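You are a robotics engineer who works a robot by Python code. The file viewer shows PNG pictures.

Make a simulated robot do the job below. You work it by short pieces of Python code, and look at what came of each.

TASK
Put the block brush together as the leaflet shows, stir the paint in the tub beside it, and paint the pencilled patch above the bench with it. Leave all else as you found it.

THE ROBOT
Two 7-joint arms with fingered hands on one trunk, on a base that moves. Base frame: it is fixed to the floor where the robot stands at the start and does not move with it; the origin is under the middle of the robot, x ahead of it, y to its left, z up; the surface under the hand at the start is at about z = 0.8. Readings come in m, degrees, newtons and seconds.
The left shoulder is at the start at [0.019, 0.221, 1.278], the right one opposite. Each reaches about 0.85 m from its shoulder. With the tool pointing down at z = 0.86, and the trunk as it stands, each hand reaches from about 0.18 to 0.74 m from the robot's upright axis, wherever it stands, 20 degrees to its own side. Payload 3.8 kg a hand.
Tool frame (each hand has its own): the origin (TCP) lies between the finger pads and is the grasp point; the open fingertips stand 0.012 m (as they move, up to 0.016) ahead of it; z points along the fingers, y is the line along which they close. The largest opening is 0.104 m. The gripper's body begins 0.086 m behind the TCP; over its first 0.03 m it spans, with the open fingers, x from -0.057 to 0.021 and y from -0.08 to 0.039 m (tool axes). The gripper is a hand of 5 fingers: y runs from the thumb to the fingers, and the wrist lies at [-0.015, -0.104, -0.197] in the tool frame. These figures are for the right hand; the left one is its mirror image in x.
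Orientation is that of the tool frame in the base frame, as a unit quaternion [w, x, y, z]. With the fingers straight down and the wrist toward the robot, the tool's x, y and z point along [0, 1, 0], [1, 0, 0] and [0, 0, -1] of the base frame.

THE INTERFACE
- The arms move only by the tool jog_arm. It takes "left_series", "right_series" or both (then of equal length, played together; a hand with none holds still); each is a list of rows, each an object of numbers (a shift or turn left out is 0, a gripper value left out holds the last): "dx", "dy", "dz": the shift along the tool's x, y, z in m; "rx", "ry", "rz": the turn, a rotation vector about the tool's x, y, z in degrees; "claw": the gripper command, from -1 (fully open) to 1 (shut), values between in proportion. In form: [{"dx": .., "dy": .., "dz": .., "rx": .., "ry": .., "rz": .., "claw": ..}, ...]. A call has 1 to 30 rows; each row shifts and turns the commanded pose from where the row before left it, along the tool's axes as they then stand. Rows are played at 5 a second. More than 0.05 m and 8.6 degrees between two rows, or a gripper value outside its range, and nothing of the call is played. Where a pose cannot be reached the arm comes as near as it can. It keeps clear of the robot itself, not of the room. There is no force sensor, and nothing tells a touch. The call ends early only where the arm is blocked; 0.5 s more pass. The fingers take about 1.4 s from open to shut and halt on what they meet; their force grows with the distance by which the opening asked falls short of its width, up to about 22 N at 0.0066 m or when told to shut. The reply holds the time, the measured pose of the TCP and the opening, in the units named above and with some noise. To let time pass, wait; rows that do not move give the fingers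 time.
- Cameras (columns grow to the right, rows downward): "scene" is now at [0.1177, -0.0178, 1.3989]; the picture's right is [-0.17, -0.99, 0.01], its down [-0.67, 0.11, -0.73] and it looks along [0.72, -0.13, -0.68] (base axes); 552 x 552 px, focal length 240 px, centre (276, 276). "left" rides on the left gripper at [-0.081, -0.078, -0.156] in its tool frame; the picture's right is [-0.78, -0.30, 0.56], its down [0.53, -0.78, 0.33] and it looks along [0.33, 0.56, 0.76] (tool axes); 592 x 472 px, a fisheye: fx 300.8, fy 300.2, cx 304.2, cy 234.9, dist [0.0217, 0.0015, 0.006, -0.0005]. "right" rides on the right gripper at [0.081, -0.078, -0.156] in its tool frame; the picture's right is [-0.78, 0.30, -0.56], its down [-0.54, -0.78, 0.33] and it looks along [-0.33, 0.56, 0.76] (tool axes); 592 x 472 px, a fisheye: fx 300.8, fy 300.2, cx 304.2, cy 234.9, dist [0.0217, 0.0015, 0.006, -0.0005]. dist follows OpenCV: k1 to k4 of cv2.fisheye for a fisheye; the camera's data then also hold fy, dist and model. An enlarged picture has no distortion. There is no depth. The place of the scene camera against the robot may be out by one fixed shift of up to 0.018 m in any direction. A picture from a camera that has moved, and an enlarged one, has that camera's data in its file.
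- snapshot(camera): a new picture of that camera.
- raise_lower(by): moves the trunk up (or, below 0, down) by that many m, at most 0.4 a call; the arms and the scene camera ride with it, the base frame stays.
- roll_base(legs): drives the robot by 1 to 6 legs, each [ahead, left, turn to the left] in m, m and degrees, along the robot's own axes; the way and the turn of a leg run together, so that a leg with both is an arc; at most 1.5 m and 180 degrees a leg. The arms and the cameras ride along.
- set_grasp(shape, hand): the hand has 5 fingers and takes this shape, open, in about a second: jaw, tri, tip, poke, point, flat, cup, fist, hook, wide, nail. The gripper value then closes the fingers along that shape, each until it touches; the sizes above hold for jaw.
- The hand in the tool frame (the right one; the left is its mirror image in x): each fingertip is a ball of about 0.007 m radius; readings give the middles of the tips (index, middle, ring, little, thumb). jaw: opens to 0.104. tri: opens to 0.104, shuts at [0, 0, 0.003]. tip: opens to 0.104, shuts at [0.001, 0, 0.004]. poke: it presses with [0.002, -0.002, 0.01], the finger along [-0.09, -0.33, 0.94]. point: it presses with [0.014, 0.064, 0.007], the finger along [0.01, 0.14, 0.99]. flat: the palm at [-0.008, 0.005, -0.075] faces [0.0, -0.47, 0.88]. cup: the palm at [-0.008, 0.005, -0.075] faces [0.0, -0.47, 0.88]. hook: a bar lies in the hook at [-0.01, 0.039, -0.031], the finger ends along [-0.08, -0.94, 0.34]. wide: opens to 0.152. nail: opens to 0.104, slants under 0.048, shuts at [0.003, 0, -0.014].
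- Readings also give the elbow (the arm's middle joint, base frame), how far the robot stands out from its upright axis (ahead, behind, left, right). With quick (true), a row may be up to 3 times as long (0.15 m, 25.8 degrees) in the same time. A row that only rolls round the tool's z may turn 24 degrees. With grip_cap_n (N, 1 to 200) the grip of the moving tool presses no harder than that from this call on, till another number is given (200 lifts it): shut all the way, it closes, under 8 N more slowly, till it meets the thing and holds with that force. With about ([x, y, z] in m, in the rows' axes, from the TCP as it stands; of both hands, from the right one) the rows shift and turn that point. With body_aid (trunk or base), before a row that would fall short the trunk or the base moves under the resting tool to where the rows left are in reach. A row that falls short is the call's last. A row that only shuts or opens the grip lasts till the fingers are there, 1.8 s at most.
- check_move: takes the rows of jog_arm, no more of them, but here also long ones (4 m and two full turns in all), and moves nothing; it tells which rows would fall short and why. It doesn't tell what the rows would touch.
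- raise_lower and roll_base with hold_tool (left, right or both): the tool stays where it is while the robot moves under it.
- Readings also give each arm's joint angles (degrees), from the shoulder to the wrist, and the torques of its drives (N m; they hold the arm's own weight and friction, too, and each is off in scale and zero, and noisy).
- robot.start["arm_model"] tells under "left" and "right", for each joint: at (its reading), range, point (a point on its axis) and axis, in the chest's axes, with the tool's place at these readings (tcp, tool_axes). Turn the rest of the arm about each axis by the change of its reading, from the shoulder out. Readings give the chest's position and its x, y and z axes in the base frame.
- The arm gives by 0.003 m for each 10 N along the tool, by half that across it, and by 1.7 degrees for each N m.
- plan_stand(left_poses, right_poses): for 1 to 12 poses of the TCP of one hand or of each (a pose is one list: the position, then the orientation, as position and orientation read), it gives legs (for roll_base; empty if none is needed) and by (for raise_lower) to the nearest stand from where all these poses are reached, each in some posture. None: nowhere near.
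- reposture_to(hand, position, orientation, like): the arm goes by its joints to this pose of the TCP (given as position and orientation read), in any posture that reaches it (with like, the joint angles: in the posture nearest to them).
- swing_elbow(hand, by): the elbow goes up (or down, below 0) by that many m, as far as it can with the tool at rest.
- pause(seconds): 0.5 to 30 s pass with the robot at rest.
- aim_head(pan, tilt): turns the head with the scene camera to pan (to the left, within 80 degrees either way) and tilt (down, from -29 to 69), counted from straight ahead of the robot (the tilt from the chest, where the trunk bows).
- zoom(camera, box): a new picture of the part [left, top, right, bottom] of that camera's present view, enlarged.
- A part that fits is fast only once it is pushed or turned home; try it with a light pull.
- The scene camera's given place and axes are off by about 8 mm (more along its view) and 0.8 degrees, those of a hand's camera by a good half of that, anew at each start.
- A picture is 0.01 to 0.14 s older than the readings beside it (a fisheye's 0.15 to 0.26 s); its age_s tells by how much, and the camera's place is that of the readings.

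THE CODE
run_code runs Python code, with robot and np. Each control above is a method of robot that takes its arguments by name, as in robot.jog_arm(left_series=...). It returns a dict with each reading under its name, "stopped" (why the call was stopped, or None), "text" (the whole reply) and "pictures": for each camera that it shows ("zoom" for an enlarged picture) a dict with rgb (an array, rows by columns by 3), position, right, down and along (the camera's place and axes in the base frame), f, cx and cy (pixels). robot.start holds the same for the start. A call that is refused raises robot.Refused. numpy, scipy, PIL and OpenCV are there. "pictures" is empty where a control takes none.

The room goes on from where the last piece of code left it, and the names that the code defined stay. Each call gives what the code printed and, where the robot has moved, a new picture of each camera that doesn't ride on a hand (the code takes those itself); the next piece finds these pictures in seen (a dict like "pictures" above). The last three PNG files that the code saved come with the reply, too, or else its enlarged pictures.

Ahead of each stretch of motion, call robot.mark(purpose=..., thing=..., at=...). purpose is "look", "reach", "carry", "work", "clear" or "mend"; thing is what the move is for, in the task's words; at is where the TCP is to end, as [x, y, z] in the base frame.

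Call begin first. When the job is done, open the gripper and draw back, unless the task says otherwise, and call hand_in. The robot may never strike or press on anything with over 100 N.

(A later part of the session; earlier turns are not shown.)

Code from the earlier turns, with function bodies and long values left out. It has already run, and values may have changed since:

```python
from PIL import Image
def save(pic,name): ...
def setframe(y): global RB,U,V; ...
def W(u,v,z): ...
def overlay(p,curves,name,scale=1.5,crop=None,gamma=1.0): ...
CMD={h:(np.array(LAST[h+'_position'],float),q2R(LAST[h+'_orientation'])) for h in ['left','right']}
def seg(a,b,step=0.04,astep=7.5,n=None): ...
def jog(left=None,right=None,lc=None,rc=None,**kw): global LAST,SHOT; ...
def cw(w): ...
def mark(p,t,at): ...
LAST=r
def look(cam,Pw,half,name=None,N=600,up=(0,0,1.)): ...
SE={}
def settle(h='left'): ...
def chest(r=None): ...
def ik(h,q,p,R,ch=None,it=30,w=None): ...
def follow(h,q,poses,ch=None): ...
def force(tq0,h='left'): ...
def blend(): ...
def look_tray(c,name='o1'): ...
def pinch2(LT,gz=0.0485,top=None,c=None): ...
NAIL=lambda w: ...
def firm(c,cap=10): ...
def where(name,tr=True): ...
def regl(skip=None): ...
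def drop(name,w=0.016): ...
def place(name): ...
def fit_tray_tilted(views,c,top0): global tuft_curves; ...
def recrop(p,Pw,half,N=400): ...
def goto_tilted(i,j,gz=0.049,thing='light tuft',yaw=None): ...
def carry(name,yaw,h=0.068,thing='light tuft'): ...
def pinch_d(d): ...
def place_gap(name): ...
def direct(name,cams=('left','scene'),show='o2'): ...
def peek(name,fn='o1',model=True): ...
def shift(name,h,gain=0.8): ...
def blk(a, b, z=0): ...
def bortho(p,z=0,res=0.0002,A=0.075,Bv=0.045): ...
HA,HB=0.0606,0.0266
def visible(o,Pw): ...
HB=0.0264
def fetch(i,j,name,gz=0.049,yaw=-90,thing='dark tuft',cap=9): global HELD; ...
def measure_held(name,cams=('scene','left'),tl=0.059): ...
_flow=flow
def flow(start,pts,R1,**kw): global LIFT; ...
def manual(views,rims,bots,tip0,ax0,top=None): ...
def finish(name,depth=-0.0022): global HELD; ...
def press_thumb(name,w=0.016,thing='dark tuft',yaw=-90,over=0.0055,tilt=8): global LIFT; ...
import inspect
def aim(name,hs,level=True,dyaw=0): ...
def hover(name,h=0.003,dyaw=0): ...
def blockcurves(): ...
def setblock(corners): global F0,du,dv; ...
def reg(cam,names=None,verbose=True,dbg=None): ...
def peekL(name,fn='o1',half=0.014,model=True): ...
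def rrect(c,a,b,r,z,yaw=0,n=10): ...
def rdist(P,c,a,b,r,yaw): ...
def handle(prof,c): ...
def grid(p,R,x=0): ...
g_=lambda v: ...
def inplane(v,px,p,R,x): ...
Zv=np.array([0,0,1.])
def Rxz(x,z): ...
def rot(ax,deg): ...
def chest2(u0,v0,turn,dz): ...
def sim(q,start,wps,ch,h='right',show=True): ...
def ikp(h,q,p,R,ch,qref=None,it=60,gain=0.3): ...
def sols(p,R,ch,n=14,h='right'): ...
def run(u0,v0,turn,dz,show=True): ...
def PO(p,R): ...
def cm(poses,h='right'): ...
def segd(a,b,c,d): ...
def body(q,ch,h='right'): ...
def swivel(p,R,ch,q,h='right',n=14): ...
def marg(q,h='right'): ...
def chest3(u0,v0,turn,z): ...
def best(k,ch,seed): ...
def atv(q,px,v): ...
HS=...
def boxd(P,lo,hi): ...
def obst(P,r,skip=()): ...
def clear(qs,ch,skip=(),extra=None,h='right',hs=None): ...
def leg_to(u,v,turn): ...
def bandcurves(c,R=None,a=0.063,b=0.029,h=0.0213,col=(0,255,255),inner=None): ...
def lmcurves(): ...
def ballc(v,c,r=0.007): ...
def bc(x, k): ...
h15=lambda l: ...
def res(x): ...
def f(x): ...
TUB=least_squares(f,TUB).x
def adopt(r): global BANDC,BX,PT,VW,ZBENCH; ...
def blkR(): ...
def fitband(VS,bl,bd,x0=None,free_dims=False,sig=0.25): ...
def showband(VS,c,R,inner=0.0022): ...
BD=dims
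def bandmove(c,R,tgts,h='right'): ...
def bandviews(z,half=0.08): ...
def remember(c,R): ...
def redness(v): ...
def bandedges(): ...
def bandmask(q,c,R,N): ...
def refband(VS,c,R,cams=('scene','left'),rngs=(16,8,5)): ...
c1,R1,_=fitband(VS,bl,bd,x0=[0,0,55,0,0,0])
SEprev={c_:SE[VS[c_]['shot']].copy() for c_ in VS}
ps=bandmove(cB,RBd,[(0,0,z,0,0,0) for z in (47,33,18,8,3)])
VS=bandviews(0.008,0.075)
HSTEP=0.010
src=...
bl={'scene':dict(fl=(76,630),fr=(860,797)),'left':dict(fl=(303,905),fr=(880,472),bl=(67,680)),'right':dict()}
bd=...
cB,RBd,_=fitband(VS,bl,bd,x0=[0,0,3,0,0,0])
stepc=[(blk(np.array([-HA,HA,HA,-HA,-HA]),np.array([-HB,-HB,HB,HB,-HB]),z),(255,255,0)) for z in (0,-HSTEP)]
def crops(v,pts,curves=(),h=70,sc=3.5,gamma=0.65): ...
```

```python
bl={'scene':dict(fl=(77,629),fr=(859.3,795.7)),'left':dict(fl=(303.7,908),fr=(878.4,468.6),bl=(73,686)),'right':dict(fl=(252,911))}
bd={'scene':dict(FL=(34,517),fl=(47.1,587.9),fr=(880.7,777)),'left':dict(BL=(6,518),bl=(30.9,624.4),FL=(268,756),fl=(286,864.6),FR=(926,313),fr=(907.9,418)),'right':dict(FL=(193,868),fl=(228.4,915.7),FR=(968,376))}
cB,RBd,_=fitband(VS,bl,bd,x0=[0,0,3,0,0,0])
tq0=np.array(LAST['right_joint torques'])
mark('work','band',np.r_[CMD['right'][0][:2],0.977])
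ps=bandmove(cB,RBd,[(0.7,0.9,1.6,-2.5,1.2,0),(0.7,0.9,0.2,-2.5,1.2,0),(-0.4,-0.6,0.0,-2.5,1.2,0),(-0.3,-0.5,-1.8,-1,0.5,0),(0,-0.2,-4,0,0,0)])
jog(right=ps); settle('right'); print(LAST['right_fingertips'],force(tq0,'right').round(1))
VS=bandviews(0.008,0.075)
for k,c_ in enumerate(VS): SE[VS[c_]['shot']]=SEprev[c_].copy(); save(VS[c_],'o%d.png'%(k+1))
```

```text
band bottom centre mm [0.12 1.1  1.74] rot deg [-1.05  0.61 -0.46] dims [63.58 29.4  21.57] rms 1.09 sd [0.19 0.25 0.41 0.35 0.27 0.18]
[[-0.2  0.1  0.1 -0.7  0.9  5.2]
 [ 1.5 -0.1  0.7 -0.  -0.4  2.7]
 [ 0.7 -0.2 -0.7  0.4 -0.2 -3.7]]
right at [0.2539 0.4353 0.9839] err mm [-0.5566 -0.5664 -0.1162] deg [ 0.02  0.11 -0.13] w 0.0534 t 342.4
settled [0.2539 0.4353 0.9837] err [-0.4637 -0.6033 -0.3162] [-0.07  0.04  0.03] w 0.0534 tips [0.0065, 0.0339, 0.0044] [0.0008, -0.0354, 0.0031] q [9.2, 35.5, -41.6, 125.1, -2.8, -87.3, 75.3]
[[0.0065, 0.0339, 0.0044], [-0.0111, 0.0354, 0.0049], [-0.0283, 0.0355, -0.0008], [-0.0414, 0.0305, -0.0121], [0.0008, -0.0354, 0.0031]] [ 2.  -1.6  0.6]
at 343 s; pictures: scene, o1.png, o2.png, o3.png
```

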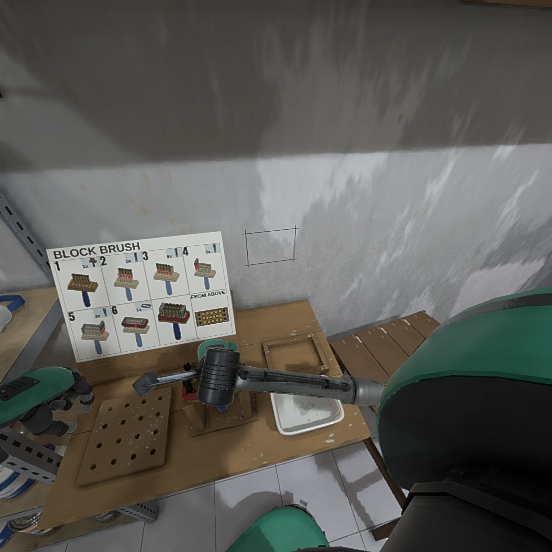

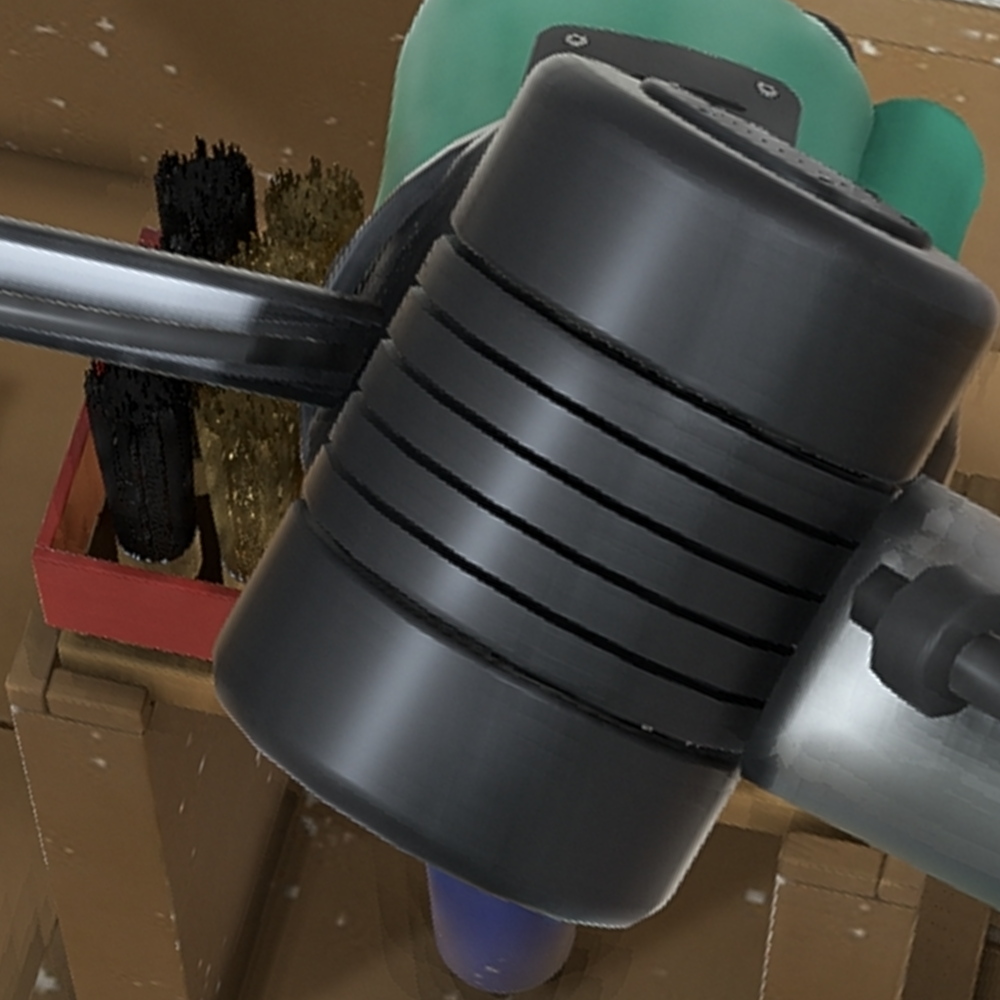

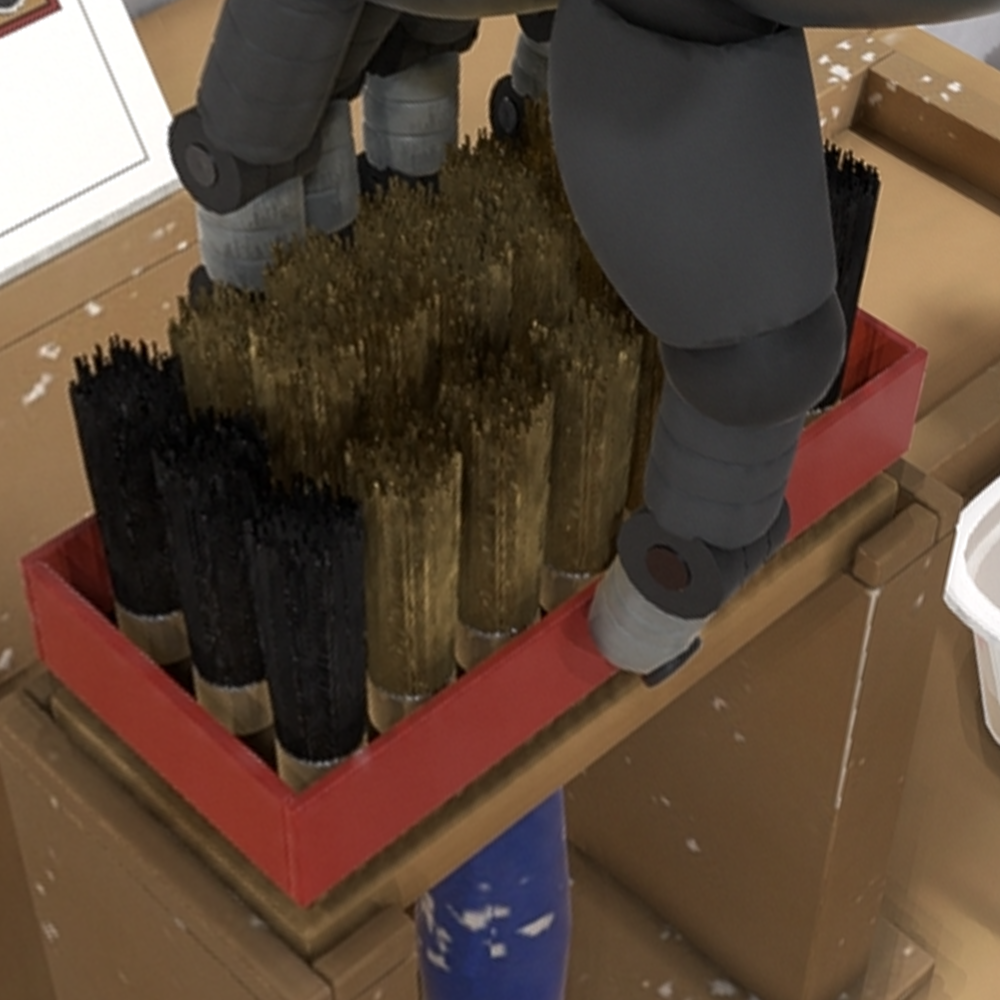

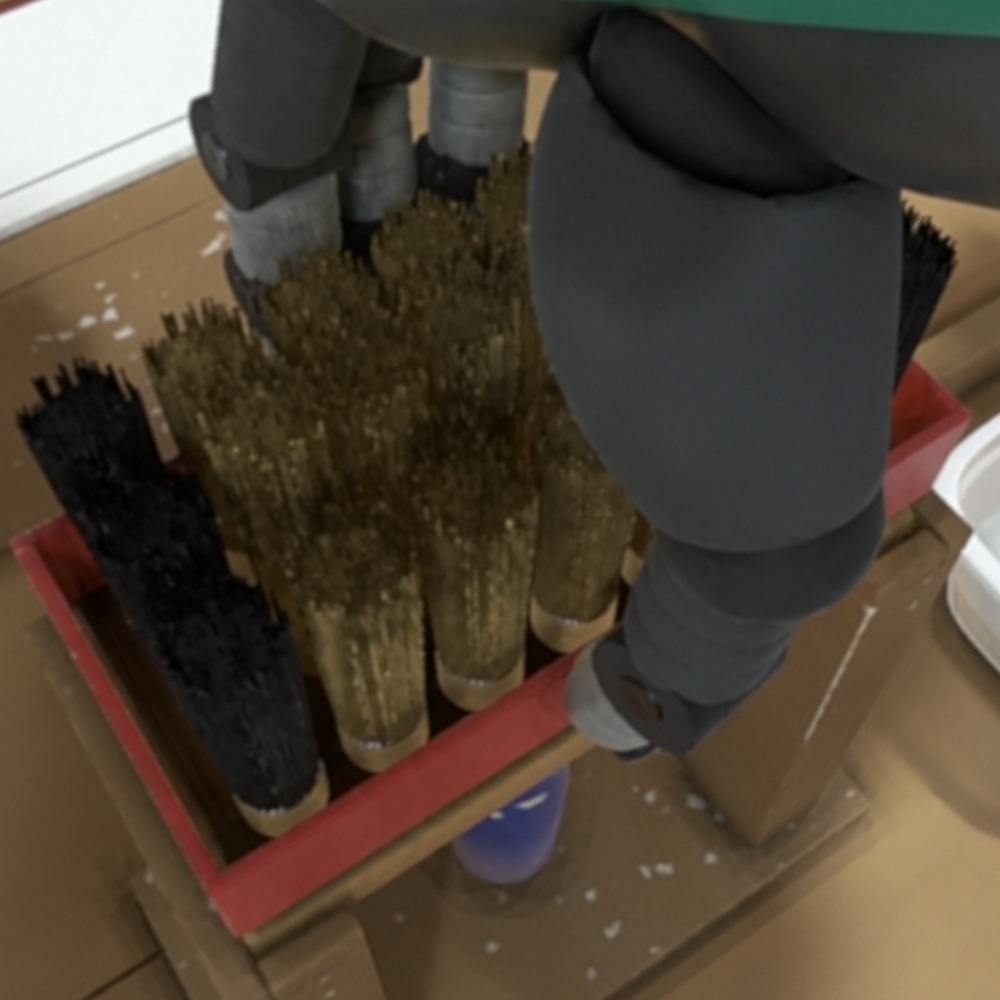

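```python
p,R=CMD['right']; tq0=np.array(LAST['right_joint torques'])
jog(right=[(p-[0,0,z],R) for z in (0.004,0.008,0.0115,0.0115)]); print(LAST['right_fingertips'],force(tq0,'right').round(1))
VS=bandviews(0.008,0.075)
for k,c_ in enumerate(('left','right')): save(VS[c_],'o%d.png'%(k+1))
```

```text
right at [0.2538 0.4364 0.9747] err mm [-0.6517  0.5476  2.1838] deg [-0.14  0.13 -0.06] w 0.0535 t 344.0
[[0.0065, 0.0339, 0.0044], [-0.0111, 0.0354, 0.0049], [-0.0283, 0.0355, -0.0008], [-0.0414, 0.0305, -0.0121], [0.0008, -0.0354, 0.0031]] [-2.6  0.9 -6.1]
at 344 s; pictures: scene, o1.png, o2.png
```

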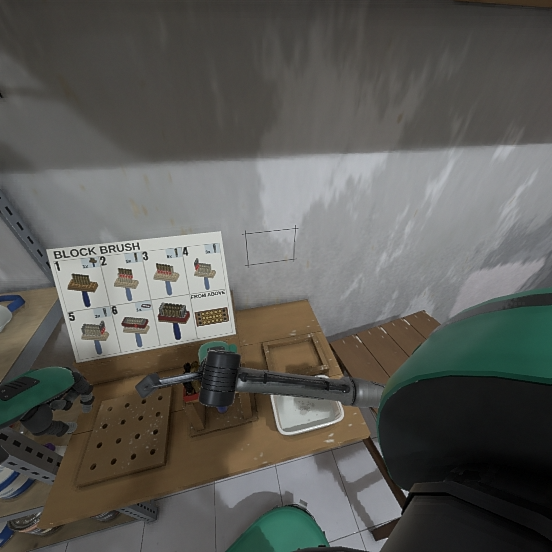

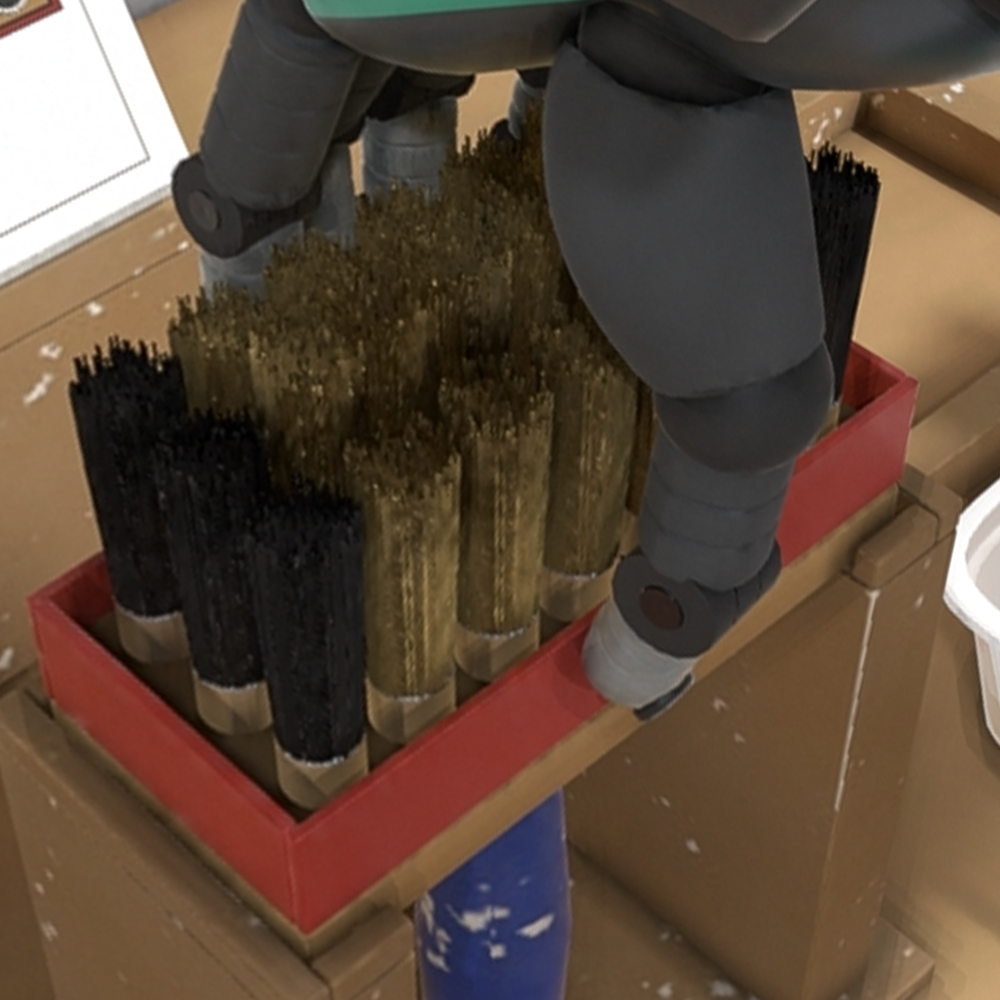

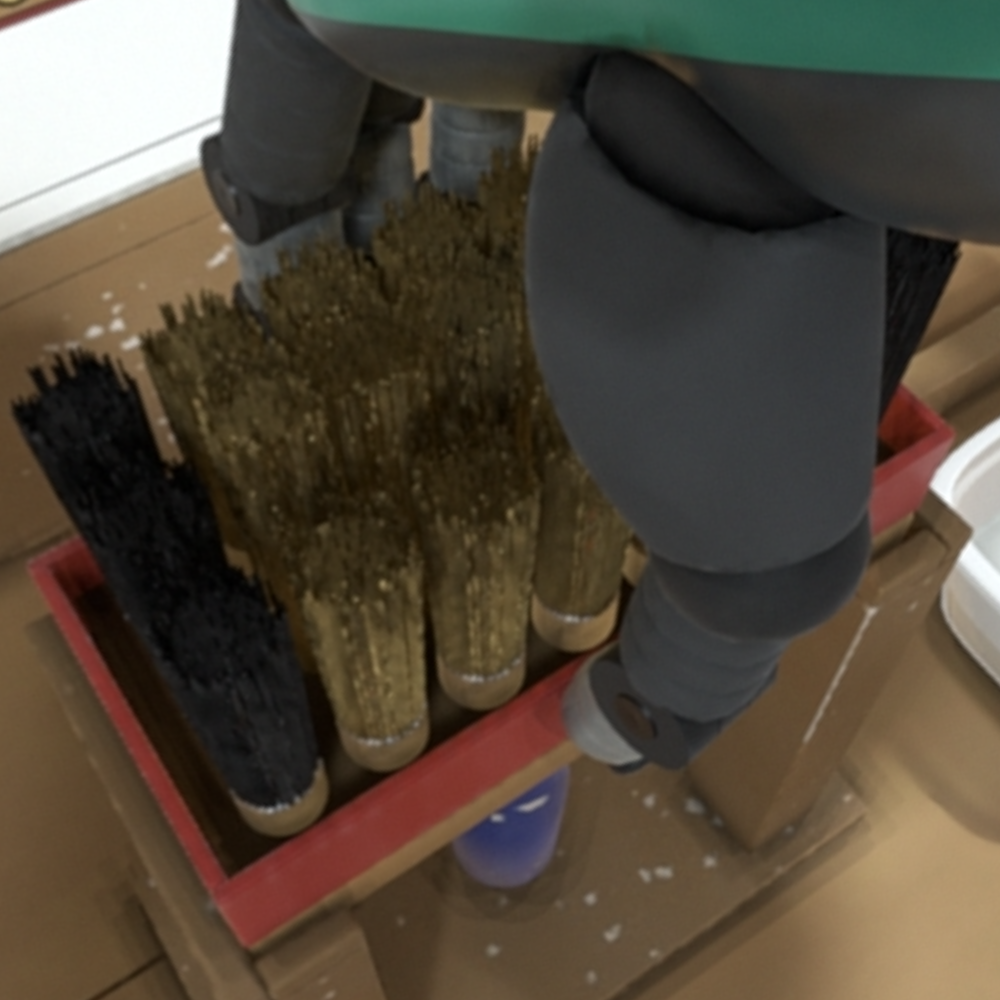

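```python
p,R=CMD['right']
jog(right=[(p-[0,0,z],R) for z in (0.003,0.005,0.005)]); print(force(tq0,'right').round(1))
vpress=look('left',blk(0,0,0.008),0.075,N=700)
jog(right=[(p+[0,0,z],R) for z in (0.002,0.0065)]); settle('right'); print(force(tq0,'right').round(1))
vpull=look('left',blk(0,0,0.008),0.075,N=700)
Image.fromarray(np.concatenate([vpress['rgb'],vpull['rgb']],1)).save('o1.png')
```

```text
right at [0.2549 0.4367 0.9743] err mm [0.4433 0.8654 6.7838] deg [0.22 0.24 0.02] w 0.0535 t 344.7
[ -4.1   0.6 -14.4]
right at [0.254  0.4354 0.9774] err mm [-0.4268 -0.5104 -1.6162] deg [-0.07  0.04 -0.06] w 0.0532 t 345.6
settled [0.254  0.4359 0.9777] err [-0.4278  0.0281 -1.3162] [-0.07  0.04  0.03] w 0.0532 tips [0.0065, 0.0339, 0.0044] [0.0008, -0.0354, 0.0031] q [8.7, 35.3, -41.6, 124.3, -3.2, -86.4, 75.3]
[-0.6  0.8  2.4]
at 346 s; pictures: scene, o1.png
```

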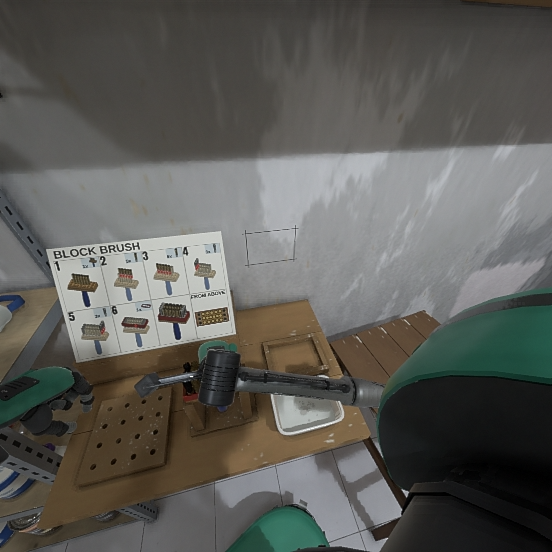

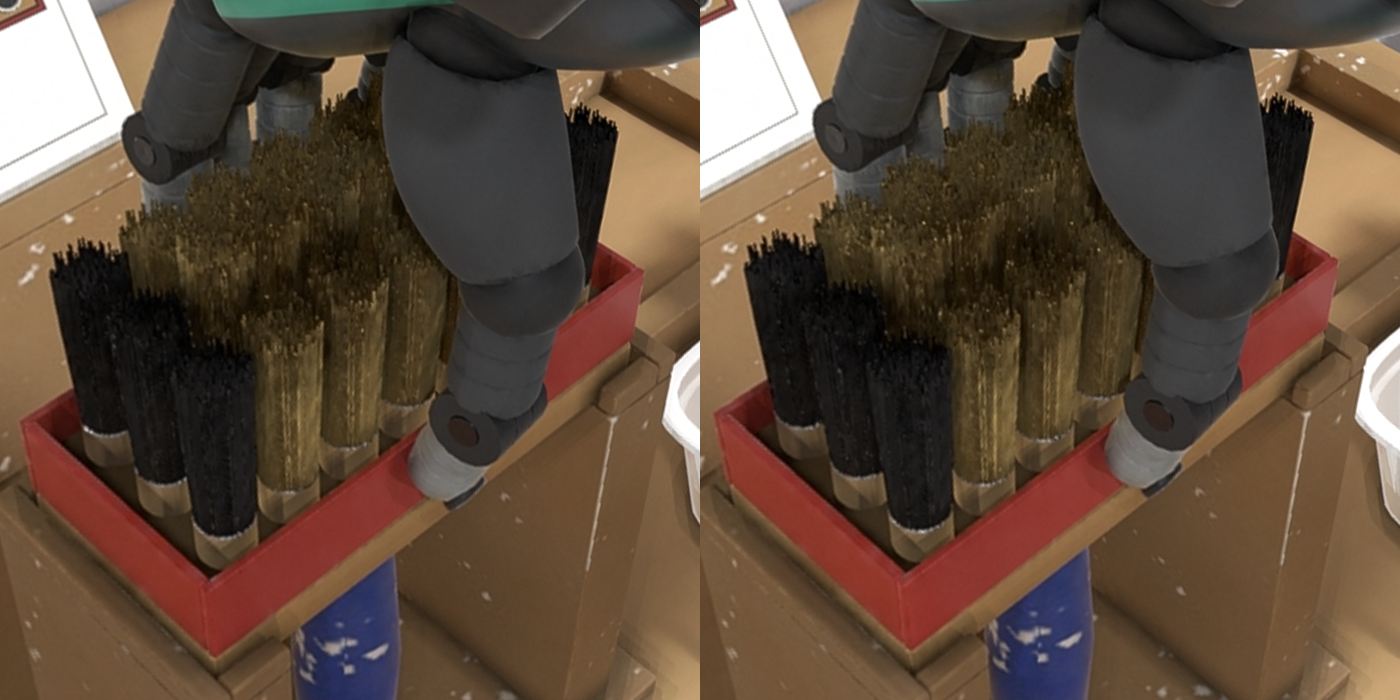

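```python
p,R=CMD['right']
off=p+[0,0,0.072]
mark('clear','band',off)
jog(right=[(p-[0,0,0.0045],R),(p-[0,0,0.0045],R)],rc=[None,cw(0.074)])
jog(right=[(p+[0,0,z],R) for z in (0.008,0.03,0.055,0.072)]); settle('right')
VS=bandviews(0.008,0.08)
for k,c_ in enumerate(VS): save(VS[c_],'o%d.png'%(k+1))
```

```text
right at [0.2538 0.4373 0.9734] err mm [-0.6348  1.4019 -1.1162] deg [-0.06  0.04  0.19] w 0.0756 t 347.7
right at [0.2546 0.4367 1.0509] err mm [ 0.2205  0.8464 -0.1162] deg [-0.07  0.04  0.03] w 0.0757 t 348.9
settled [0.2546 0.4365 1.0505] err [ 0.1466  0.6606 -0.5162] [-0.07  0.04  0.03] w 0.0757 tips [0.0068, 0.0437, 0.0043] [0.0002, -0.0452, 0.0038] q [14.3, 34.3, -37.9, 131.8, 2.6, -98.0, 71.2]
at 349 s; pictures: scene, o1.png, o2.png, o3.png
```

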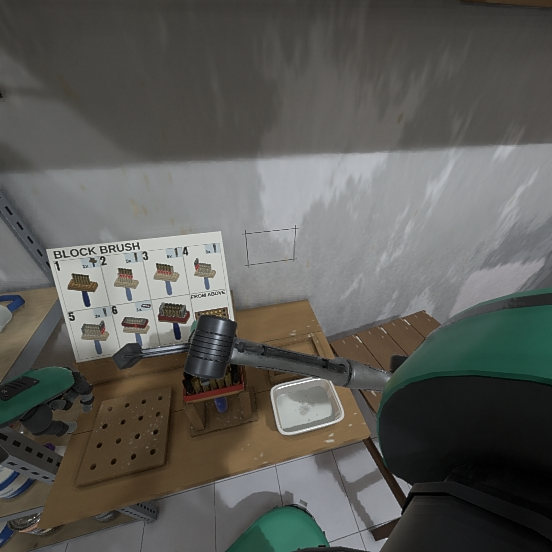

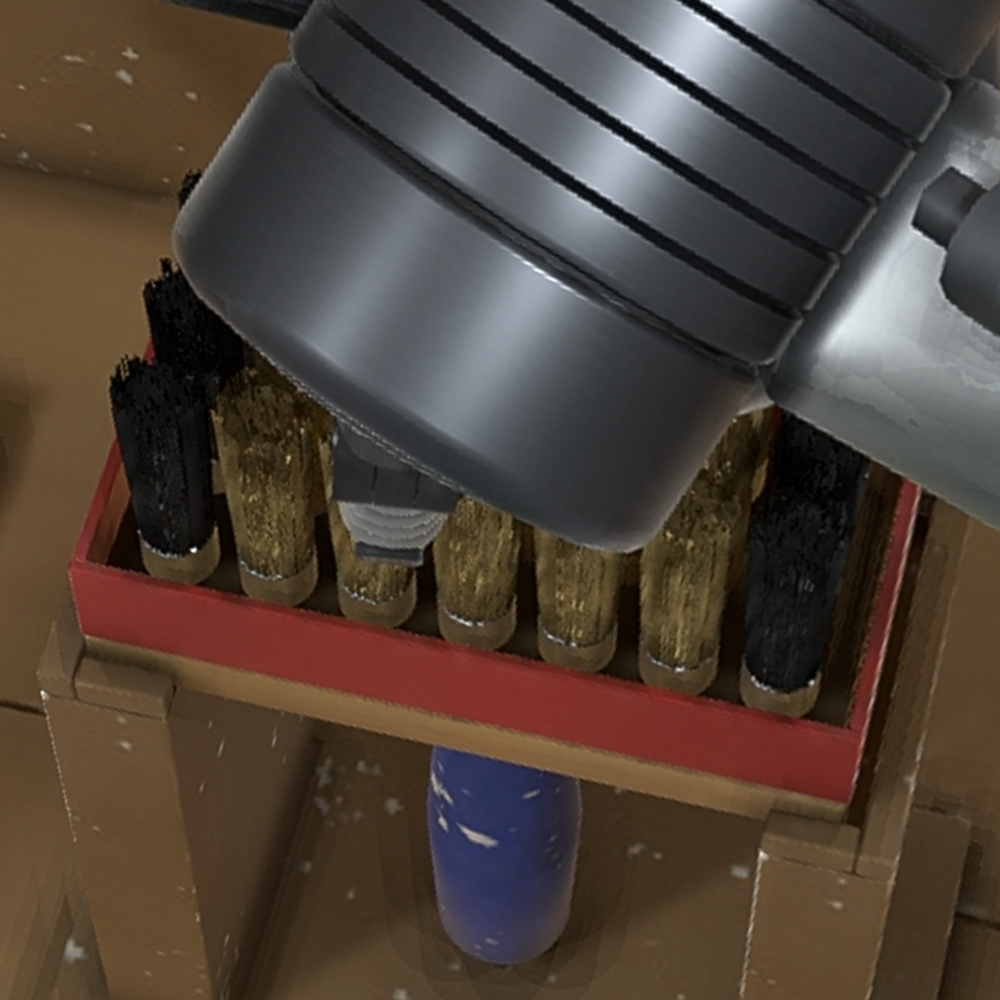

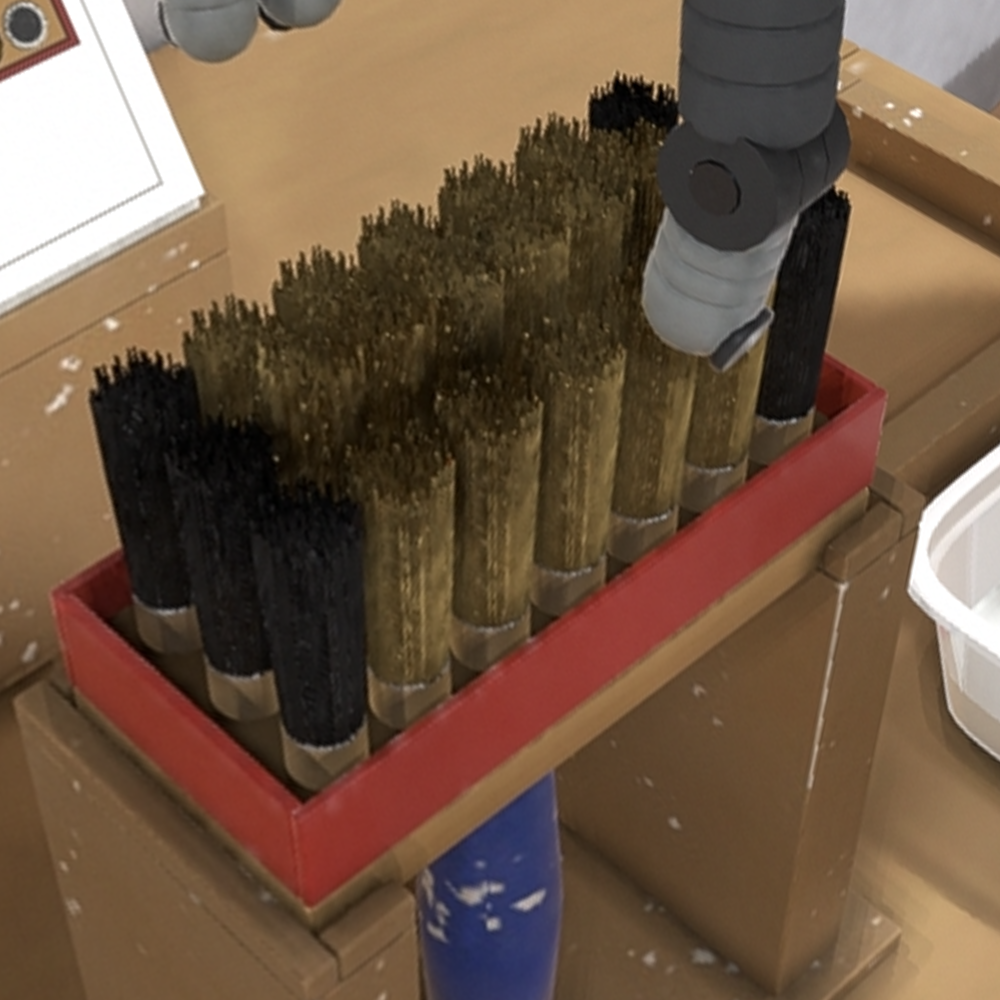

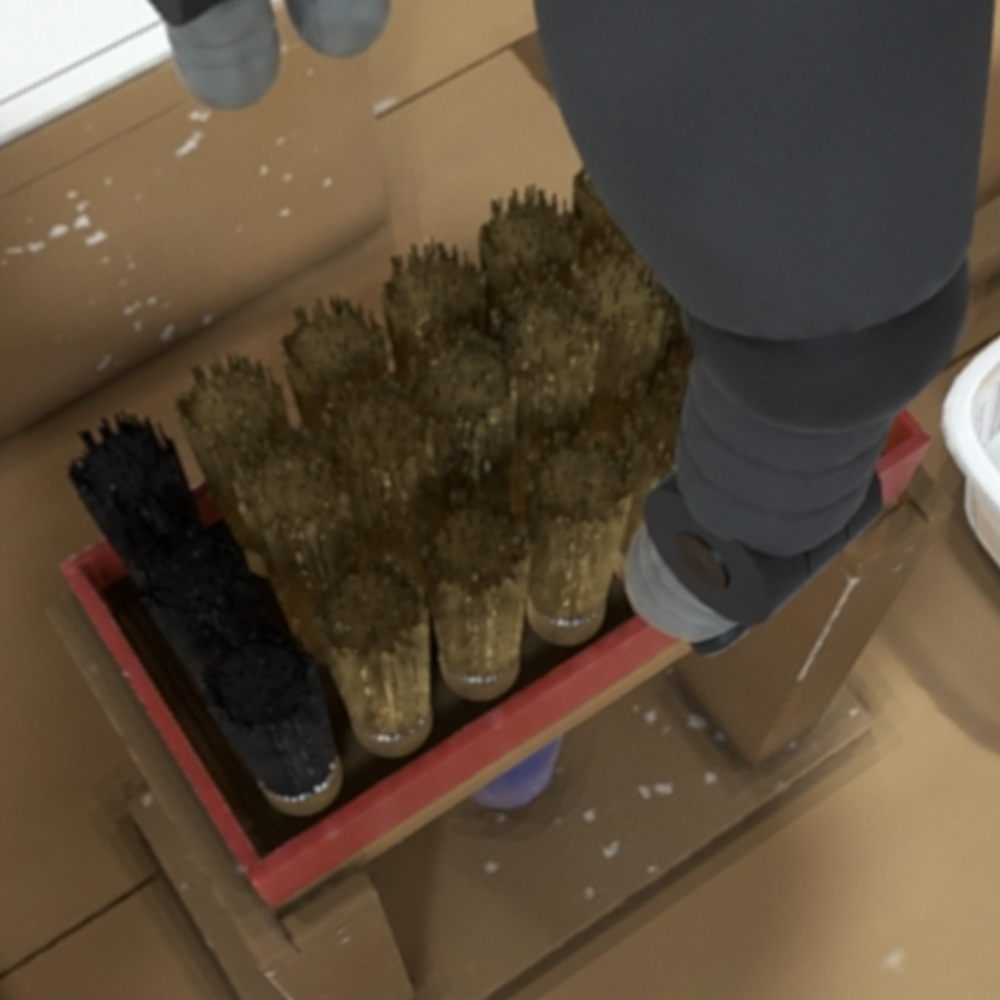

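```python
AL=11; RG=rot([0,1,0],AL)
R_h=Rxz(Zv,V)@RG; R_t=Rxz(-Zv,V)@RG; R_w=Rxz(V,-U)@RG
HC=blk(0,0); GH=np.r_[HC[:2],0.918]-R_h@[0,0,0.001]
HSh=HS.copy(); HSh[:3,1]=0.025; HSh[3,1]=-0.026; HSh[4:6,1]=0.032; HSh[6,1]=-0.035
def chs(d): c=chest(); return c[0]+W(d[0],d[1],0),c[1]
def report(nm,q,ps,ch,skip=(),extra=None,hs=HSh):
    qs=follow('right',q,ps,ch); Q=[x for x,e in qs]
    print('%-6s'%nm,len(ps),Q[-1].round(0),'err %.3f marg %.0f body %.3f'%(max(e for x,e in qs),min(marg(x) for x in Q),min(body(x,ch) for x in Q)),'dq %.0f'%np.abs(np.diff([q]+Q,axis=0)).max(),clear(Q,ch,skip,extra,hs=hs)); return Q[-1]
q0=np.array(LAST['right_joint angles'])
for d in [(-0.11,-0.03),(-0.08,-0.05),(-0.12,0.0)]:
    print(d); D=W(d[0],d[1],0)
    mid=W(0.262,0.355,0.99)
    ps1=_flow(CMD['right'],[W(0.33,0.44,1.09),mid-D],R_h,rot=(0.05,0.95),rad=0.05)
    q=report('turn',q0,ps1,chs((0,0)))
    ps2=_flow((mid,R_h),[GH-V*0.065,GH],R_h,rad=0.025); q=report('in',q,ps2,chs(d),skip=('head',))
    ps3=seg((GH,R_h),(GH+[0,0,0.145],R_h)); q=report('lift',q,ps3,chs(d),skip=('head',))
```

```text
(-0.11, -0.03)
turn   16 [ -12.   15.  -48.   90.  -91. -113.  170.] err 0.179 marg 2 body 0.180 dq 10 {'standR': 0.012, 'tub': 0.075, 'head': -0.003}
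in     5 [  -3.    6.  -37.   64.  -90. -101.  170.] err 0.252 marg 2 body 0.181 dq 10 {'bench': 0.035, 'standL': 0.016, 'standR': -0.01, 'tub': 0.066}
lift   4 [  -7.   16.  -39.  100.  -90. -104.  170.] err 0.213 marg 2 body 0.223 dq 11 {'bench': 0.067, 'standL': 0.01, 'standR': -0.005}
(-0.08, -0.05)
turn   16 [  -6.   11.  -48.   84.  -90. -112.  170.] err 0.173 marg 2 body 0.189 dq 10 {'standR': -0.006, 'tub': 0.077, 'head': -0.017}
in     5 [   3.    1.  -37.   56.  -90. -101.  170.] err 0.255 marg 2 body 0.188 dq 11 {'bench': 0.036, 'standL': 0.016, 'standR': -0.01, 'tub': 0.066}
lift   4 [  -2.   12.  -40.   94.  -90. -103.  170.] err 0.213 marg 2 body 0.223 dq 12 {'bench': 0.067, 'standL': 0.01, 'standR': -0.005}
(-0.12, 0.0)
turn   17 [ -16.   15.  -49.   91.  -93. -113.  170.] err 0.185 marg 2 body 0.157 dq 11 {'standR': 0.029, 'tub': 0.075, 'head': 0.009}
in     5 [  -7.    7.  -39.   68.  -90. -104.  170.] err 0.253 marg 2 body 0.159 dq 10 {'bench': 0.035, 'standL': 0.015, 'standR': -0.01, 'tub': 0.066}
lift   4 [ -10.   19.  -43.  104.  -90. -108.  170.] err 0.214 marg 2 body 0.210 dq 11 {'bench': 0.067, 'standL': 0.01, 'standR': -0.005}
at 349 s; pictures: none, as the robot has not moved
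```

```python
BSP=np.array([np.r_[RG.T@np.array([x,y,z]),r] for x,y,z,r in [(-0.085,0,0,0.013),(-0.045,0,0,0.014)]+[(0.045,a*0.05,b*0.014,0.02) for a in(-1,0,1) for b in(-1,1)]+[(0.098,a*0.049,b*0.018,0.009) for a in(-1,0,1) for b in(-1,1)]])
def rollpath(p0,pts,R0,ang,R1=None,n=None,**kw):
    """position polyline with a roll of ang degrees about V"""
    Pp=_flow((p0,R0),pts,R0,vmax=0.004,v0=0.004,v1=0.004,**kw); P=np.array([p0]+[p for p,_ in Pp]); n=n or int(np.ceil(abs(ang)/8.2))
    s=np.linspace(0,1,n+1)[1:]
    return [(np.array([np.interp(t*(len(P)-1),np.arange(len(P)),P[:,k]) for k in range(3)]),rot(V,ang*t)@R0) for t in s]
TC=W(TUB[0],TUB[1],0)
for d in [(-0.11,-0.03)]:
  D=W(d[0],d[1],0)
  for nm,seed,ang in [('V1',[-9,0,-28,66,81,99,38],180),('V2',[-9,0,-28,66,-99,-99,-142],180),('V3',[-9,0,-28,66,81,99,38],-180)]:
    q,e=ikp('right',seed,GH,R_h,chs(d),qref=seed); print(nm,q.round(0),e)
    report('pre',q,seg((GH,R_h),(GH-V*0.06,R_h)),chs(d),skip=('head',))
    L=GH+[0,0,0.145]; q=report('lift',q,seg((GH,R_h),(L,R_h)),chs(d),skip=('head',))
    tu=TC+[0,0,0.995]; q=report('roll',q,rollpath(L-D,[W(0.46,0.47,1.05),tu],R_h,ang),chs((0,0)),skip=('head',),extra=BSP)
    q=report('tub',q,seg((tu,R_t),(TC+[0,0,0.912],R_t)),chs((0,0)),skip=('head','tub'))
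    for rep in range(2):
        w0=W(0.52,0.66,1.07); q=report('wall',q,_flow((TC+[0,0,0.912],R_t),[tu,W(0.5,0.55,1.06),w0],R_w,rot=(0.2,1.0)),chs((0,0)),skip=('head','tub'),extra=BSP)
        q=report('wR',q,seg((w0,R_w),(W(0.526,0.697,1.07),R_w)),chs((0,0)),skip=('head',))
        q=report('wL',q,seg((W(0.526,0.697,1.07),R_w),(W(0.414,0.697,1.07),R_w)),chs((0,0)),skip=('head',))
        q=report('back',q,_flow((W(0.414,0.697,1.07),R_w),[W(0.43,0.6,1.07),tu,TC+[0,0,0.912]],R_t,rot=(0.1,0.75)),chs((0,0)),skip=('head','tub'),extra=BSP)
```

```text
V1 [ -3.  -1. -28.  61.  81.  96.  38.] 4.88631078718882e-16
pre    2 [-11.  -1. -31.  66.  79. 101.  38.] err 0.000 marg 14 body 0.169 dq 4 {'bench': 0.035, 'standL': 0.013, 'standR': 0.018}
lift   4 [-14.   6. -29. 100.  79.  93.  11.] err 0.000 marg 20 body 0.202 dq 12 {'bench': 0.064, 'standL': 0.009, 'standR': 0.01}
roll   22 [-64.  14.  15. 127. 158. -23. 135.] err 0.038 marg 2 body 0.196 dq 21 {'standR': 0.026, 'tub': 0.039}
tub    3 [-55.  11.  11. 109. 157. -32. 130.] err 0.000 marg 3 body 0.239 dq 6 {'bench': 0.08}
wall   17 [ 13.  65. -12.  62. 121. -72.  92.] err 0.000 marg 2 body 0.241 dq 14 {'bench': 0.03, 'wall': 0.031, 'standR': 0.069, 'frame': 0.065}
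wR     1 [ 32.  58. -19.  45. 113. -80.  88.] err 0.000 marg 35 body 0.302 dq 19 {'wall': 0.025}
wL     3 [ 30.  54. -22.  61. 109. -68. 102.] err 0.000 marg 40 body 0.299 dq 7 {'wall': 0.025}
back   20 [-55.  11.  10. 109. 159. -31. 129.] err 0.002 marg 2 body 0.240 dq 11 {'bench': 0.004, 'wall': 0.018, 'standR': 0.065, 'frame': 0.063, 'board': 0.067}
wall   17 [ 13.  65. -13.  62. 122. -72.  92.] err 0.001 marg 2 body 0.242 dq 14 {'bench': 0.03, 'wall': 0.031, 'standR': 0.069, 'frame': 0.065}
wR     1 [ 32.  58. -19.  45. 113. -80.  88.] err 0.000 marg 35 body 0.302 dq 19 {'wall': 0.025}
wL     3 [ 30.  54. -23.  61. 109. -68. 102.] err 0.000 marg 40 body 0.299 dq 7 {'wall': 0.025}
back   20 [-55.  12.  10. 109. 160. -31. 128.] err 0.003 marg 2 body 0.241 dq 11 {'bench': 0.004, 'wall': 0.018, 'standR': 0.065, 'frame': 0.063, 'board': 0.067}
V2 [  -3.   -1.  -28.   61.  -99.  -96. -142.] 2.5373398559333345e-16
pre    2 [ -11.   -1.  -31.   66. -101. -101. -142.] err 0.000 marg 14 body 0.169 dq 4 {'bench': 0.035, 'standL': 0.013, 'standR': 0.018}
lift   4 [ -14.    6.  -29.  100. -101.  -93. -169.] err 0.000 marg 3 body 0.202 dq 12 {'bench': 0.064, 'standL': 0.009, 'standR': 0.01}
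roll   22 [-64.  28.  10. 128.  19.  23. -80.] err 0.061 marg 2 body 0.196 dq 12 {'standR': 0.026, 'tub': 0.037}
tub    3 [-57.  27.   1. 109.  15.  30. -79.] err 0.013 marg 2 body 0.262 dq 6 {'bench': 0.08}
wall   17 [ 16.  69. -22.  62. -51.  69. -90.] err 0.032 marg 2 body 0.262 dq 20 {'bench': 0.03, 'wall': 0.031, 'standR': 0.062, 'frame': 0.065}
wR     1 [ 34.  60. -26.  45. -62.  78. -93.] err 0.000 marg 37 body 0.304 dq 18 {'wall': 0.025}
wL     3 [ 32.  57. -29.  61. -66.  65. -79.] err 0.000 marg 42 body 0.301 dq 7 {'wall': 0.025}
back   20 [-56.  19.   6. 109.  -5.  30. -64.] err 0.016 marg 2 body 0.251 dq 13 {'bench': 0.004, 'wall': 0.018, 'standR': 0.063, 'frame': 0.063, 'board': 0.067}
wall   17 [ 15.  68. -18.  62. -54.  70. -90.] err 0.016 marg 2 body 0.252 dq 16 {'bench': 0.03, 'wall': 0.031, 'standR': 0.066, 'frame': 0.065}
wR     1 [ 33.  59. -23.  45. -64.  79. -93.] err 0.000 marg 36 body 0.303 dq 18 {'wall': 0.025}
wL     3 [ 31.  56. -26.  61. -68.  66. -79.] err 0.000 marg 41 body 0.301 dq 7 {'wall': 0.025}
back   20 [-56.  16.   8. 109. -11.  30. -59.] err 0.010 marg 2 body 0.247 dq 12 {'bench': 0.004, 'wall': 0.018, 'standR': 0.065, 'frame': 0.063, 'board': 0.067}
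V3 [ -3.  -1. -28.  61.  81.  96.  38.] 4.88631078718882e-16
pre    2 [-11.  -1. -31.  66.  79. 101.  38.] err 0.000 marg 14 body 0.169 dq 4 {'bench': 0.035, 'standL': 0.013, 'standR': 0.018}
lift   4 [-14.   6. -29. 100.  79.  93.  11.] err 0.000 marg 20 body 0.202 dq 12 {'bench': 0.064, 'standL': 0.009, 'standR': 0.01}
roll   22 [-64.  38.   8. 128.  42.  28. -99.] err 0.081 marg 2 body 0.212 dq 13 {'standR': 0.031, 'tub': 0.032}
tub    3 [-56.  38.  -6. 109.  36.  35. -95.] err 0.024 marg 2 body 0.275 dq 7 {'bench': 0.08}
wall   17 [ 17.  70. -24.  62. -50.  68. -91.] err 0.051 marg 2 body 0.273 dq 22 {'bench': 0.03, 'wall': 0.031, 'standR': 0.057, 'frame': 0.065}
wR     1 [ 34.  60. -27.  45. -61.  77. -93.] err 0.000 marg 38 body 0.304 dq 18 {'wall': 0.025}
wL     3 [ 33.  57. -30.  61. -65.  65. -80.] err 0.000 marg 42 body 0.302 dq 7 {'wall': 0.025}
back   20 [-57.  21.   5. 109.  -0.  30. -68.] err 0.019 marg 2 body 0.254 dq 13 {'bench': 0.004, 'wall': 0.018, 'standR': 0.062, 'frame': 0.063, 'board': 0.067}
wall   17 [ 16.  68. -20.  62. -53.  69. -90.] err 0.020 marg 2 body 0.255 dq 17 {'bench': 0.03, 'wall': 0.031, 'standR': 0.065, 'frame': 0.065}
wR     1 [ 33.  59. -24.  45. -63.  78. -93.] err 0.000 marg 37 body 0.303 dq 18 {'wall': 0.025}
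wL     3 [ 32.  56. -27.  61. -67.  66. -79.] err 0.000 marg 42 body 0.301 dq 7 {'wall': 0.025}
back   20 [-56.  17.   7. 109.  -9.  30. -61.] err 0.012 marg 2 body 0.248 dq 12 {'bench': 0.004, 'wall': 0.018, 'standR': 0.064, 'frame': 0.063, 'board': 0.067}
at 349 s; pictures: none, as the robot has not moved
```

```python
def quick(q,ps,ch):
    qs=follow('right',q,ps,ch); Q=[x for x,e in qs]; return Q[-1],min(marg(x) for x in Q),max(e for x,e in qs),np.abs(np.diff([q]+Q,axis=0)).max()
S1=(0.192,-0.009,25); ch1=chs((-0.11,-0.03)); L=GH+[0,0,0.145]
def xform(a,b,p,R):
    Rz=rot(Zv,b[2]-a[2]); return W(b[0],b[1],0)+Rz@(p-W(a[0],a[1],0)),Rz@R
for S2 in [(0.30,0.02,25),(0.28,0.10,0),(0.30,0.06,10),(0.25,0.10,5),(0.33,0.09,0),(0.22,0.07,20),(0.30,0.14,-10)]:
  ch2=chest3(*S2,1.359)
  for nm,seed,ang in [('V1',[-14,6,-29,100,79,93,11],180),('V2',[-14,6,-29,100,-101,-93,-169],180),('V3',[-14,6,-29,100,79,93,11],-180)]:
    q,_=ik('right',seed,L,R_h,ch1); p0,R0=xform(S1,S2,L,R_h); tu=TC+[0,0,0.98]; o=[]
    rp=rollpath(p0,[W(0.46,0.47,1.05),tu],R_h,ang); n=len(rp); rp=[(p,rot(Zv,(S2[2]-S1[2])*max(0,1-(k+1)/8))@R) for k,(p,R) in enumerate(rp)]
    for ps in [rp,seg((tu,R_t),(TC+[0,0,0.912],R_t)),_flow((TC+[0,0,0.912],R_t),[tu+[0,0,0.01],W(0.5,0.55,1.06),W(0.52,0.66,1.07),W(0.526,0.697,1.07)],R_w,rot=(0.2,0.9)),_flow((W(0.526,0.697,1.07),R_w),[W(0.414,0.697,1.07),W(0.43,0.6,1.07),tu+[0,0,0.01],TC+[0,0,0.912]],R_t,rot=(0.28,0.8))]:
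        q,m,e,dq=quick(q,ps,ch2); o.append('m%.0f e%.3f d%.0f %s'%(m,e,dq,q.round(0).astype(int).tolist()))
    print(S2,nm,o[0].split('[')[0],'|',o[1],'|',o[2],'|',o[3].split('[')[0])
```

```text
(0.3, 0.02, 25) V1 m2 e0.025 d19  | m4 e0.000 d8 [-56, 12, 10, 109, 160, -31, 128] | m2 e0.000 d14 [32, 58, -20, 45, 114, -79, 88] | m2 e0.001 d13 
(0.3, 0.02, 25) V2 m2 e0.044 d10  | m3 e0.000 d8 [-57, 29, 0, 109, 19, 31, -82] | m2 e0.032 d22 [34, 61, -27, 45, -60, 77, -93] | m2 e0.019 d14 
(0.3, 0.02, 25) V3 m2 e0.062 d12  | m5 e0.000 d9 [-53, 52, -18, 109, 58, 45, -109] | m2 e0.072 d30 [34, 61, -28, 45, -59, 77, -93] | m2 e0.021 d14 
(0.28, 0.1, 0) V1 m2 e0.006 d21  | m3 e0.000 d8 [-47, 32, -8, 109, 161, -30, 128] | m2 e0.000 d12 [54, 35, -39, 39, 104, -83, 87] | m9 e0.000 d12 
(0.28, 0.1, 0) V2 m2 e0.000 d11  | m22 e0.000 d8 [-37, 54, -29, 109, 33, 32, -92] | m16 e0.000 d12 [58, 38, -53, 39, -64, 79, -94] | m12 e0.000 d12 
(0.28, 0.1, 0) V3 m15 e0.000 d9  | m22 e0.000 d8 [-37, 54, -29, 109, 33, 32, -93] | m16 e0.000 d12 [58, 38, -53, 39, -64, 79, -94] | m12 e0.000 d12 
(0.3, 0.06, 10) V1 m2 e0.001 d15  | m3 e0.000 d8 [-50, 24, -2, 109, 161, -28, 126] | m2 e0.000 d11 [49, 43, -33, 41, 106, -81, 89] | m8 e0.000 d12 
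(0.3, 0.06, 10) V2 m3 e0.000 d10  | m14 e0.000 d8 [-46, 42, -15, 109, 24, 28, -88] | m9 e0.000 d11 [52, 46, -44, 41, -65, 78, -92] | m9 e0.000 d12 
(0.3, 0.06, 10) V3 m10 e0.000 d9  | m17 e0.000 d8 [-42, 50, -23, 109, 42, 33, -101] | m11 e0.000 d12 [52, 46, -46, 41, -63, 77, -93] | m9 e0.000 d12 
(0.25, 0.1, 5) V1 m2 e0.027 d15  | m3 e0.000 d8 [-54, 29, 1, 108, 161, -35, 129] | m2 e0.000 d11 [48, 43, -32, 42, 105, -85, 86] | m3 e0.000 d11 
(0.25, 0.1, 5) V2 m2 e0.038 d9  | m8 e0.000 d8 [-51, 47, -12, 108, 17, 35, -79] | m2 e0.013 d12 [50, 45, -40, 42, -69, 83, -95] | m2 e0.002 d11 
(0.25, 0.1, 5) V3 m2 e0.007 d10  | m12 e0.000 d10 [-45, 58, -24, 108, 39, 40, -95] | m2 e0.026 d14 [50, 46, -41, 42, -67, 83, -95] | m2 e0.005 d11 
(0.33, 0.09, 0) V1 m2 e0.012 d23  | m3 e0.000 d8 [-43, 30, -15, 110, 161, -23, 124] | m2 e0.000 d11 [54, 33, -45, 44, 107, -77, 92] | m13 e0.000 d13 
(0.33, 0.09, 0) V2 m5 e0.000 d12  | m27 e0.000 d8 [-31, 48, -35, 110, 38, 27, -101] | m18 e0.000 d11 [62, 38, -68, 44, -53, 71, -92] | m18 e0.000 d13 
(0.33, 0.09, 0) V3 m19 e0.000 d8  | m27 e0.000 d8 [-34, 46, -31, 110, 30, 25, -96] | m18 e0.000 d11 [61, 37, -65, 44, -55, 72, -91] | m18 e0.000 d13 
(0.22, 0.07, 20) V1 m2 e0.178 d30  | m9 e0.000 d8 [-53, -5, 30, 105, 127, -55, 153] | m6 e0.000 d12 [28, 54, -1, 43, 99, -91, 84] | m3 e0.000 d13 
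(0.22, 0.07, 20) V2 m2 e0.211 d53  | m8 e0.000 d8 [-54, -3, 29, 105, -50, 54, -28] | m4 e0.000 d12 [28, 54, -3, 43, -79, 90, -96] | m2 e0.000 d13 
(0.22, 0.07, 20) V3 m2 e0.006 d13  | m5 e0.000 d13 [-54, 68, -29, 105, 62, 62, -105] | m2 e0.137 d16 [-64, 124, 0, 48, 38, 77, -130] | m2 e0.108 d10 
(0.3, 0.14, -10) V1 m2 e0.019 d26  | m3 e0.000 d8 [-41, 38, -19, 109, 160, -28, 126] | m2 e0.000 d11 [56, 28, -47, 44, 105, -80, 90] | m11 e0.000 d12 
(0.3, 0.14, -10) V2 m2 e0.000 d14  | m27 e0.000 d8 [-22, 58, -49, 109, 37, 31, -98] | m19 e0.000 d11 [64, 32, -70, 44, -55, 74, -93] | m18 e0.000 d12 
(0.3, 0.14, -10) V3 m19 e0.000 d8  | m27 e0.000 d8 [-31, 52, -36, 109, 20, 28, -85] | m19 e0.000 d11 [61, 31, -63, 44, -60, 76, -92] | m18 e0.000 d12
at 349 s; pictures: none, as the robot has not moved
```

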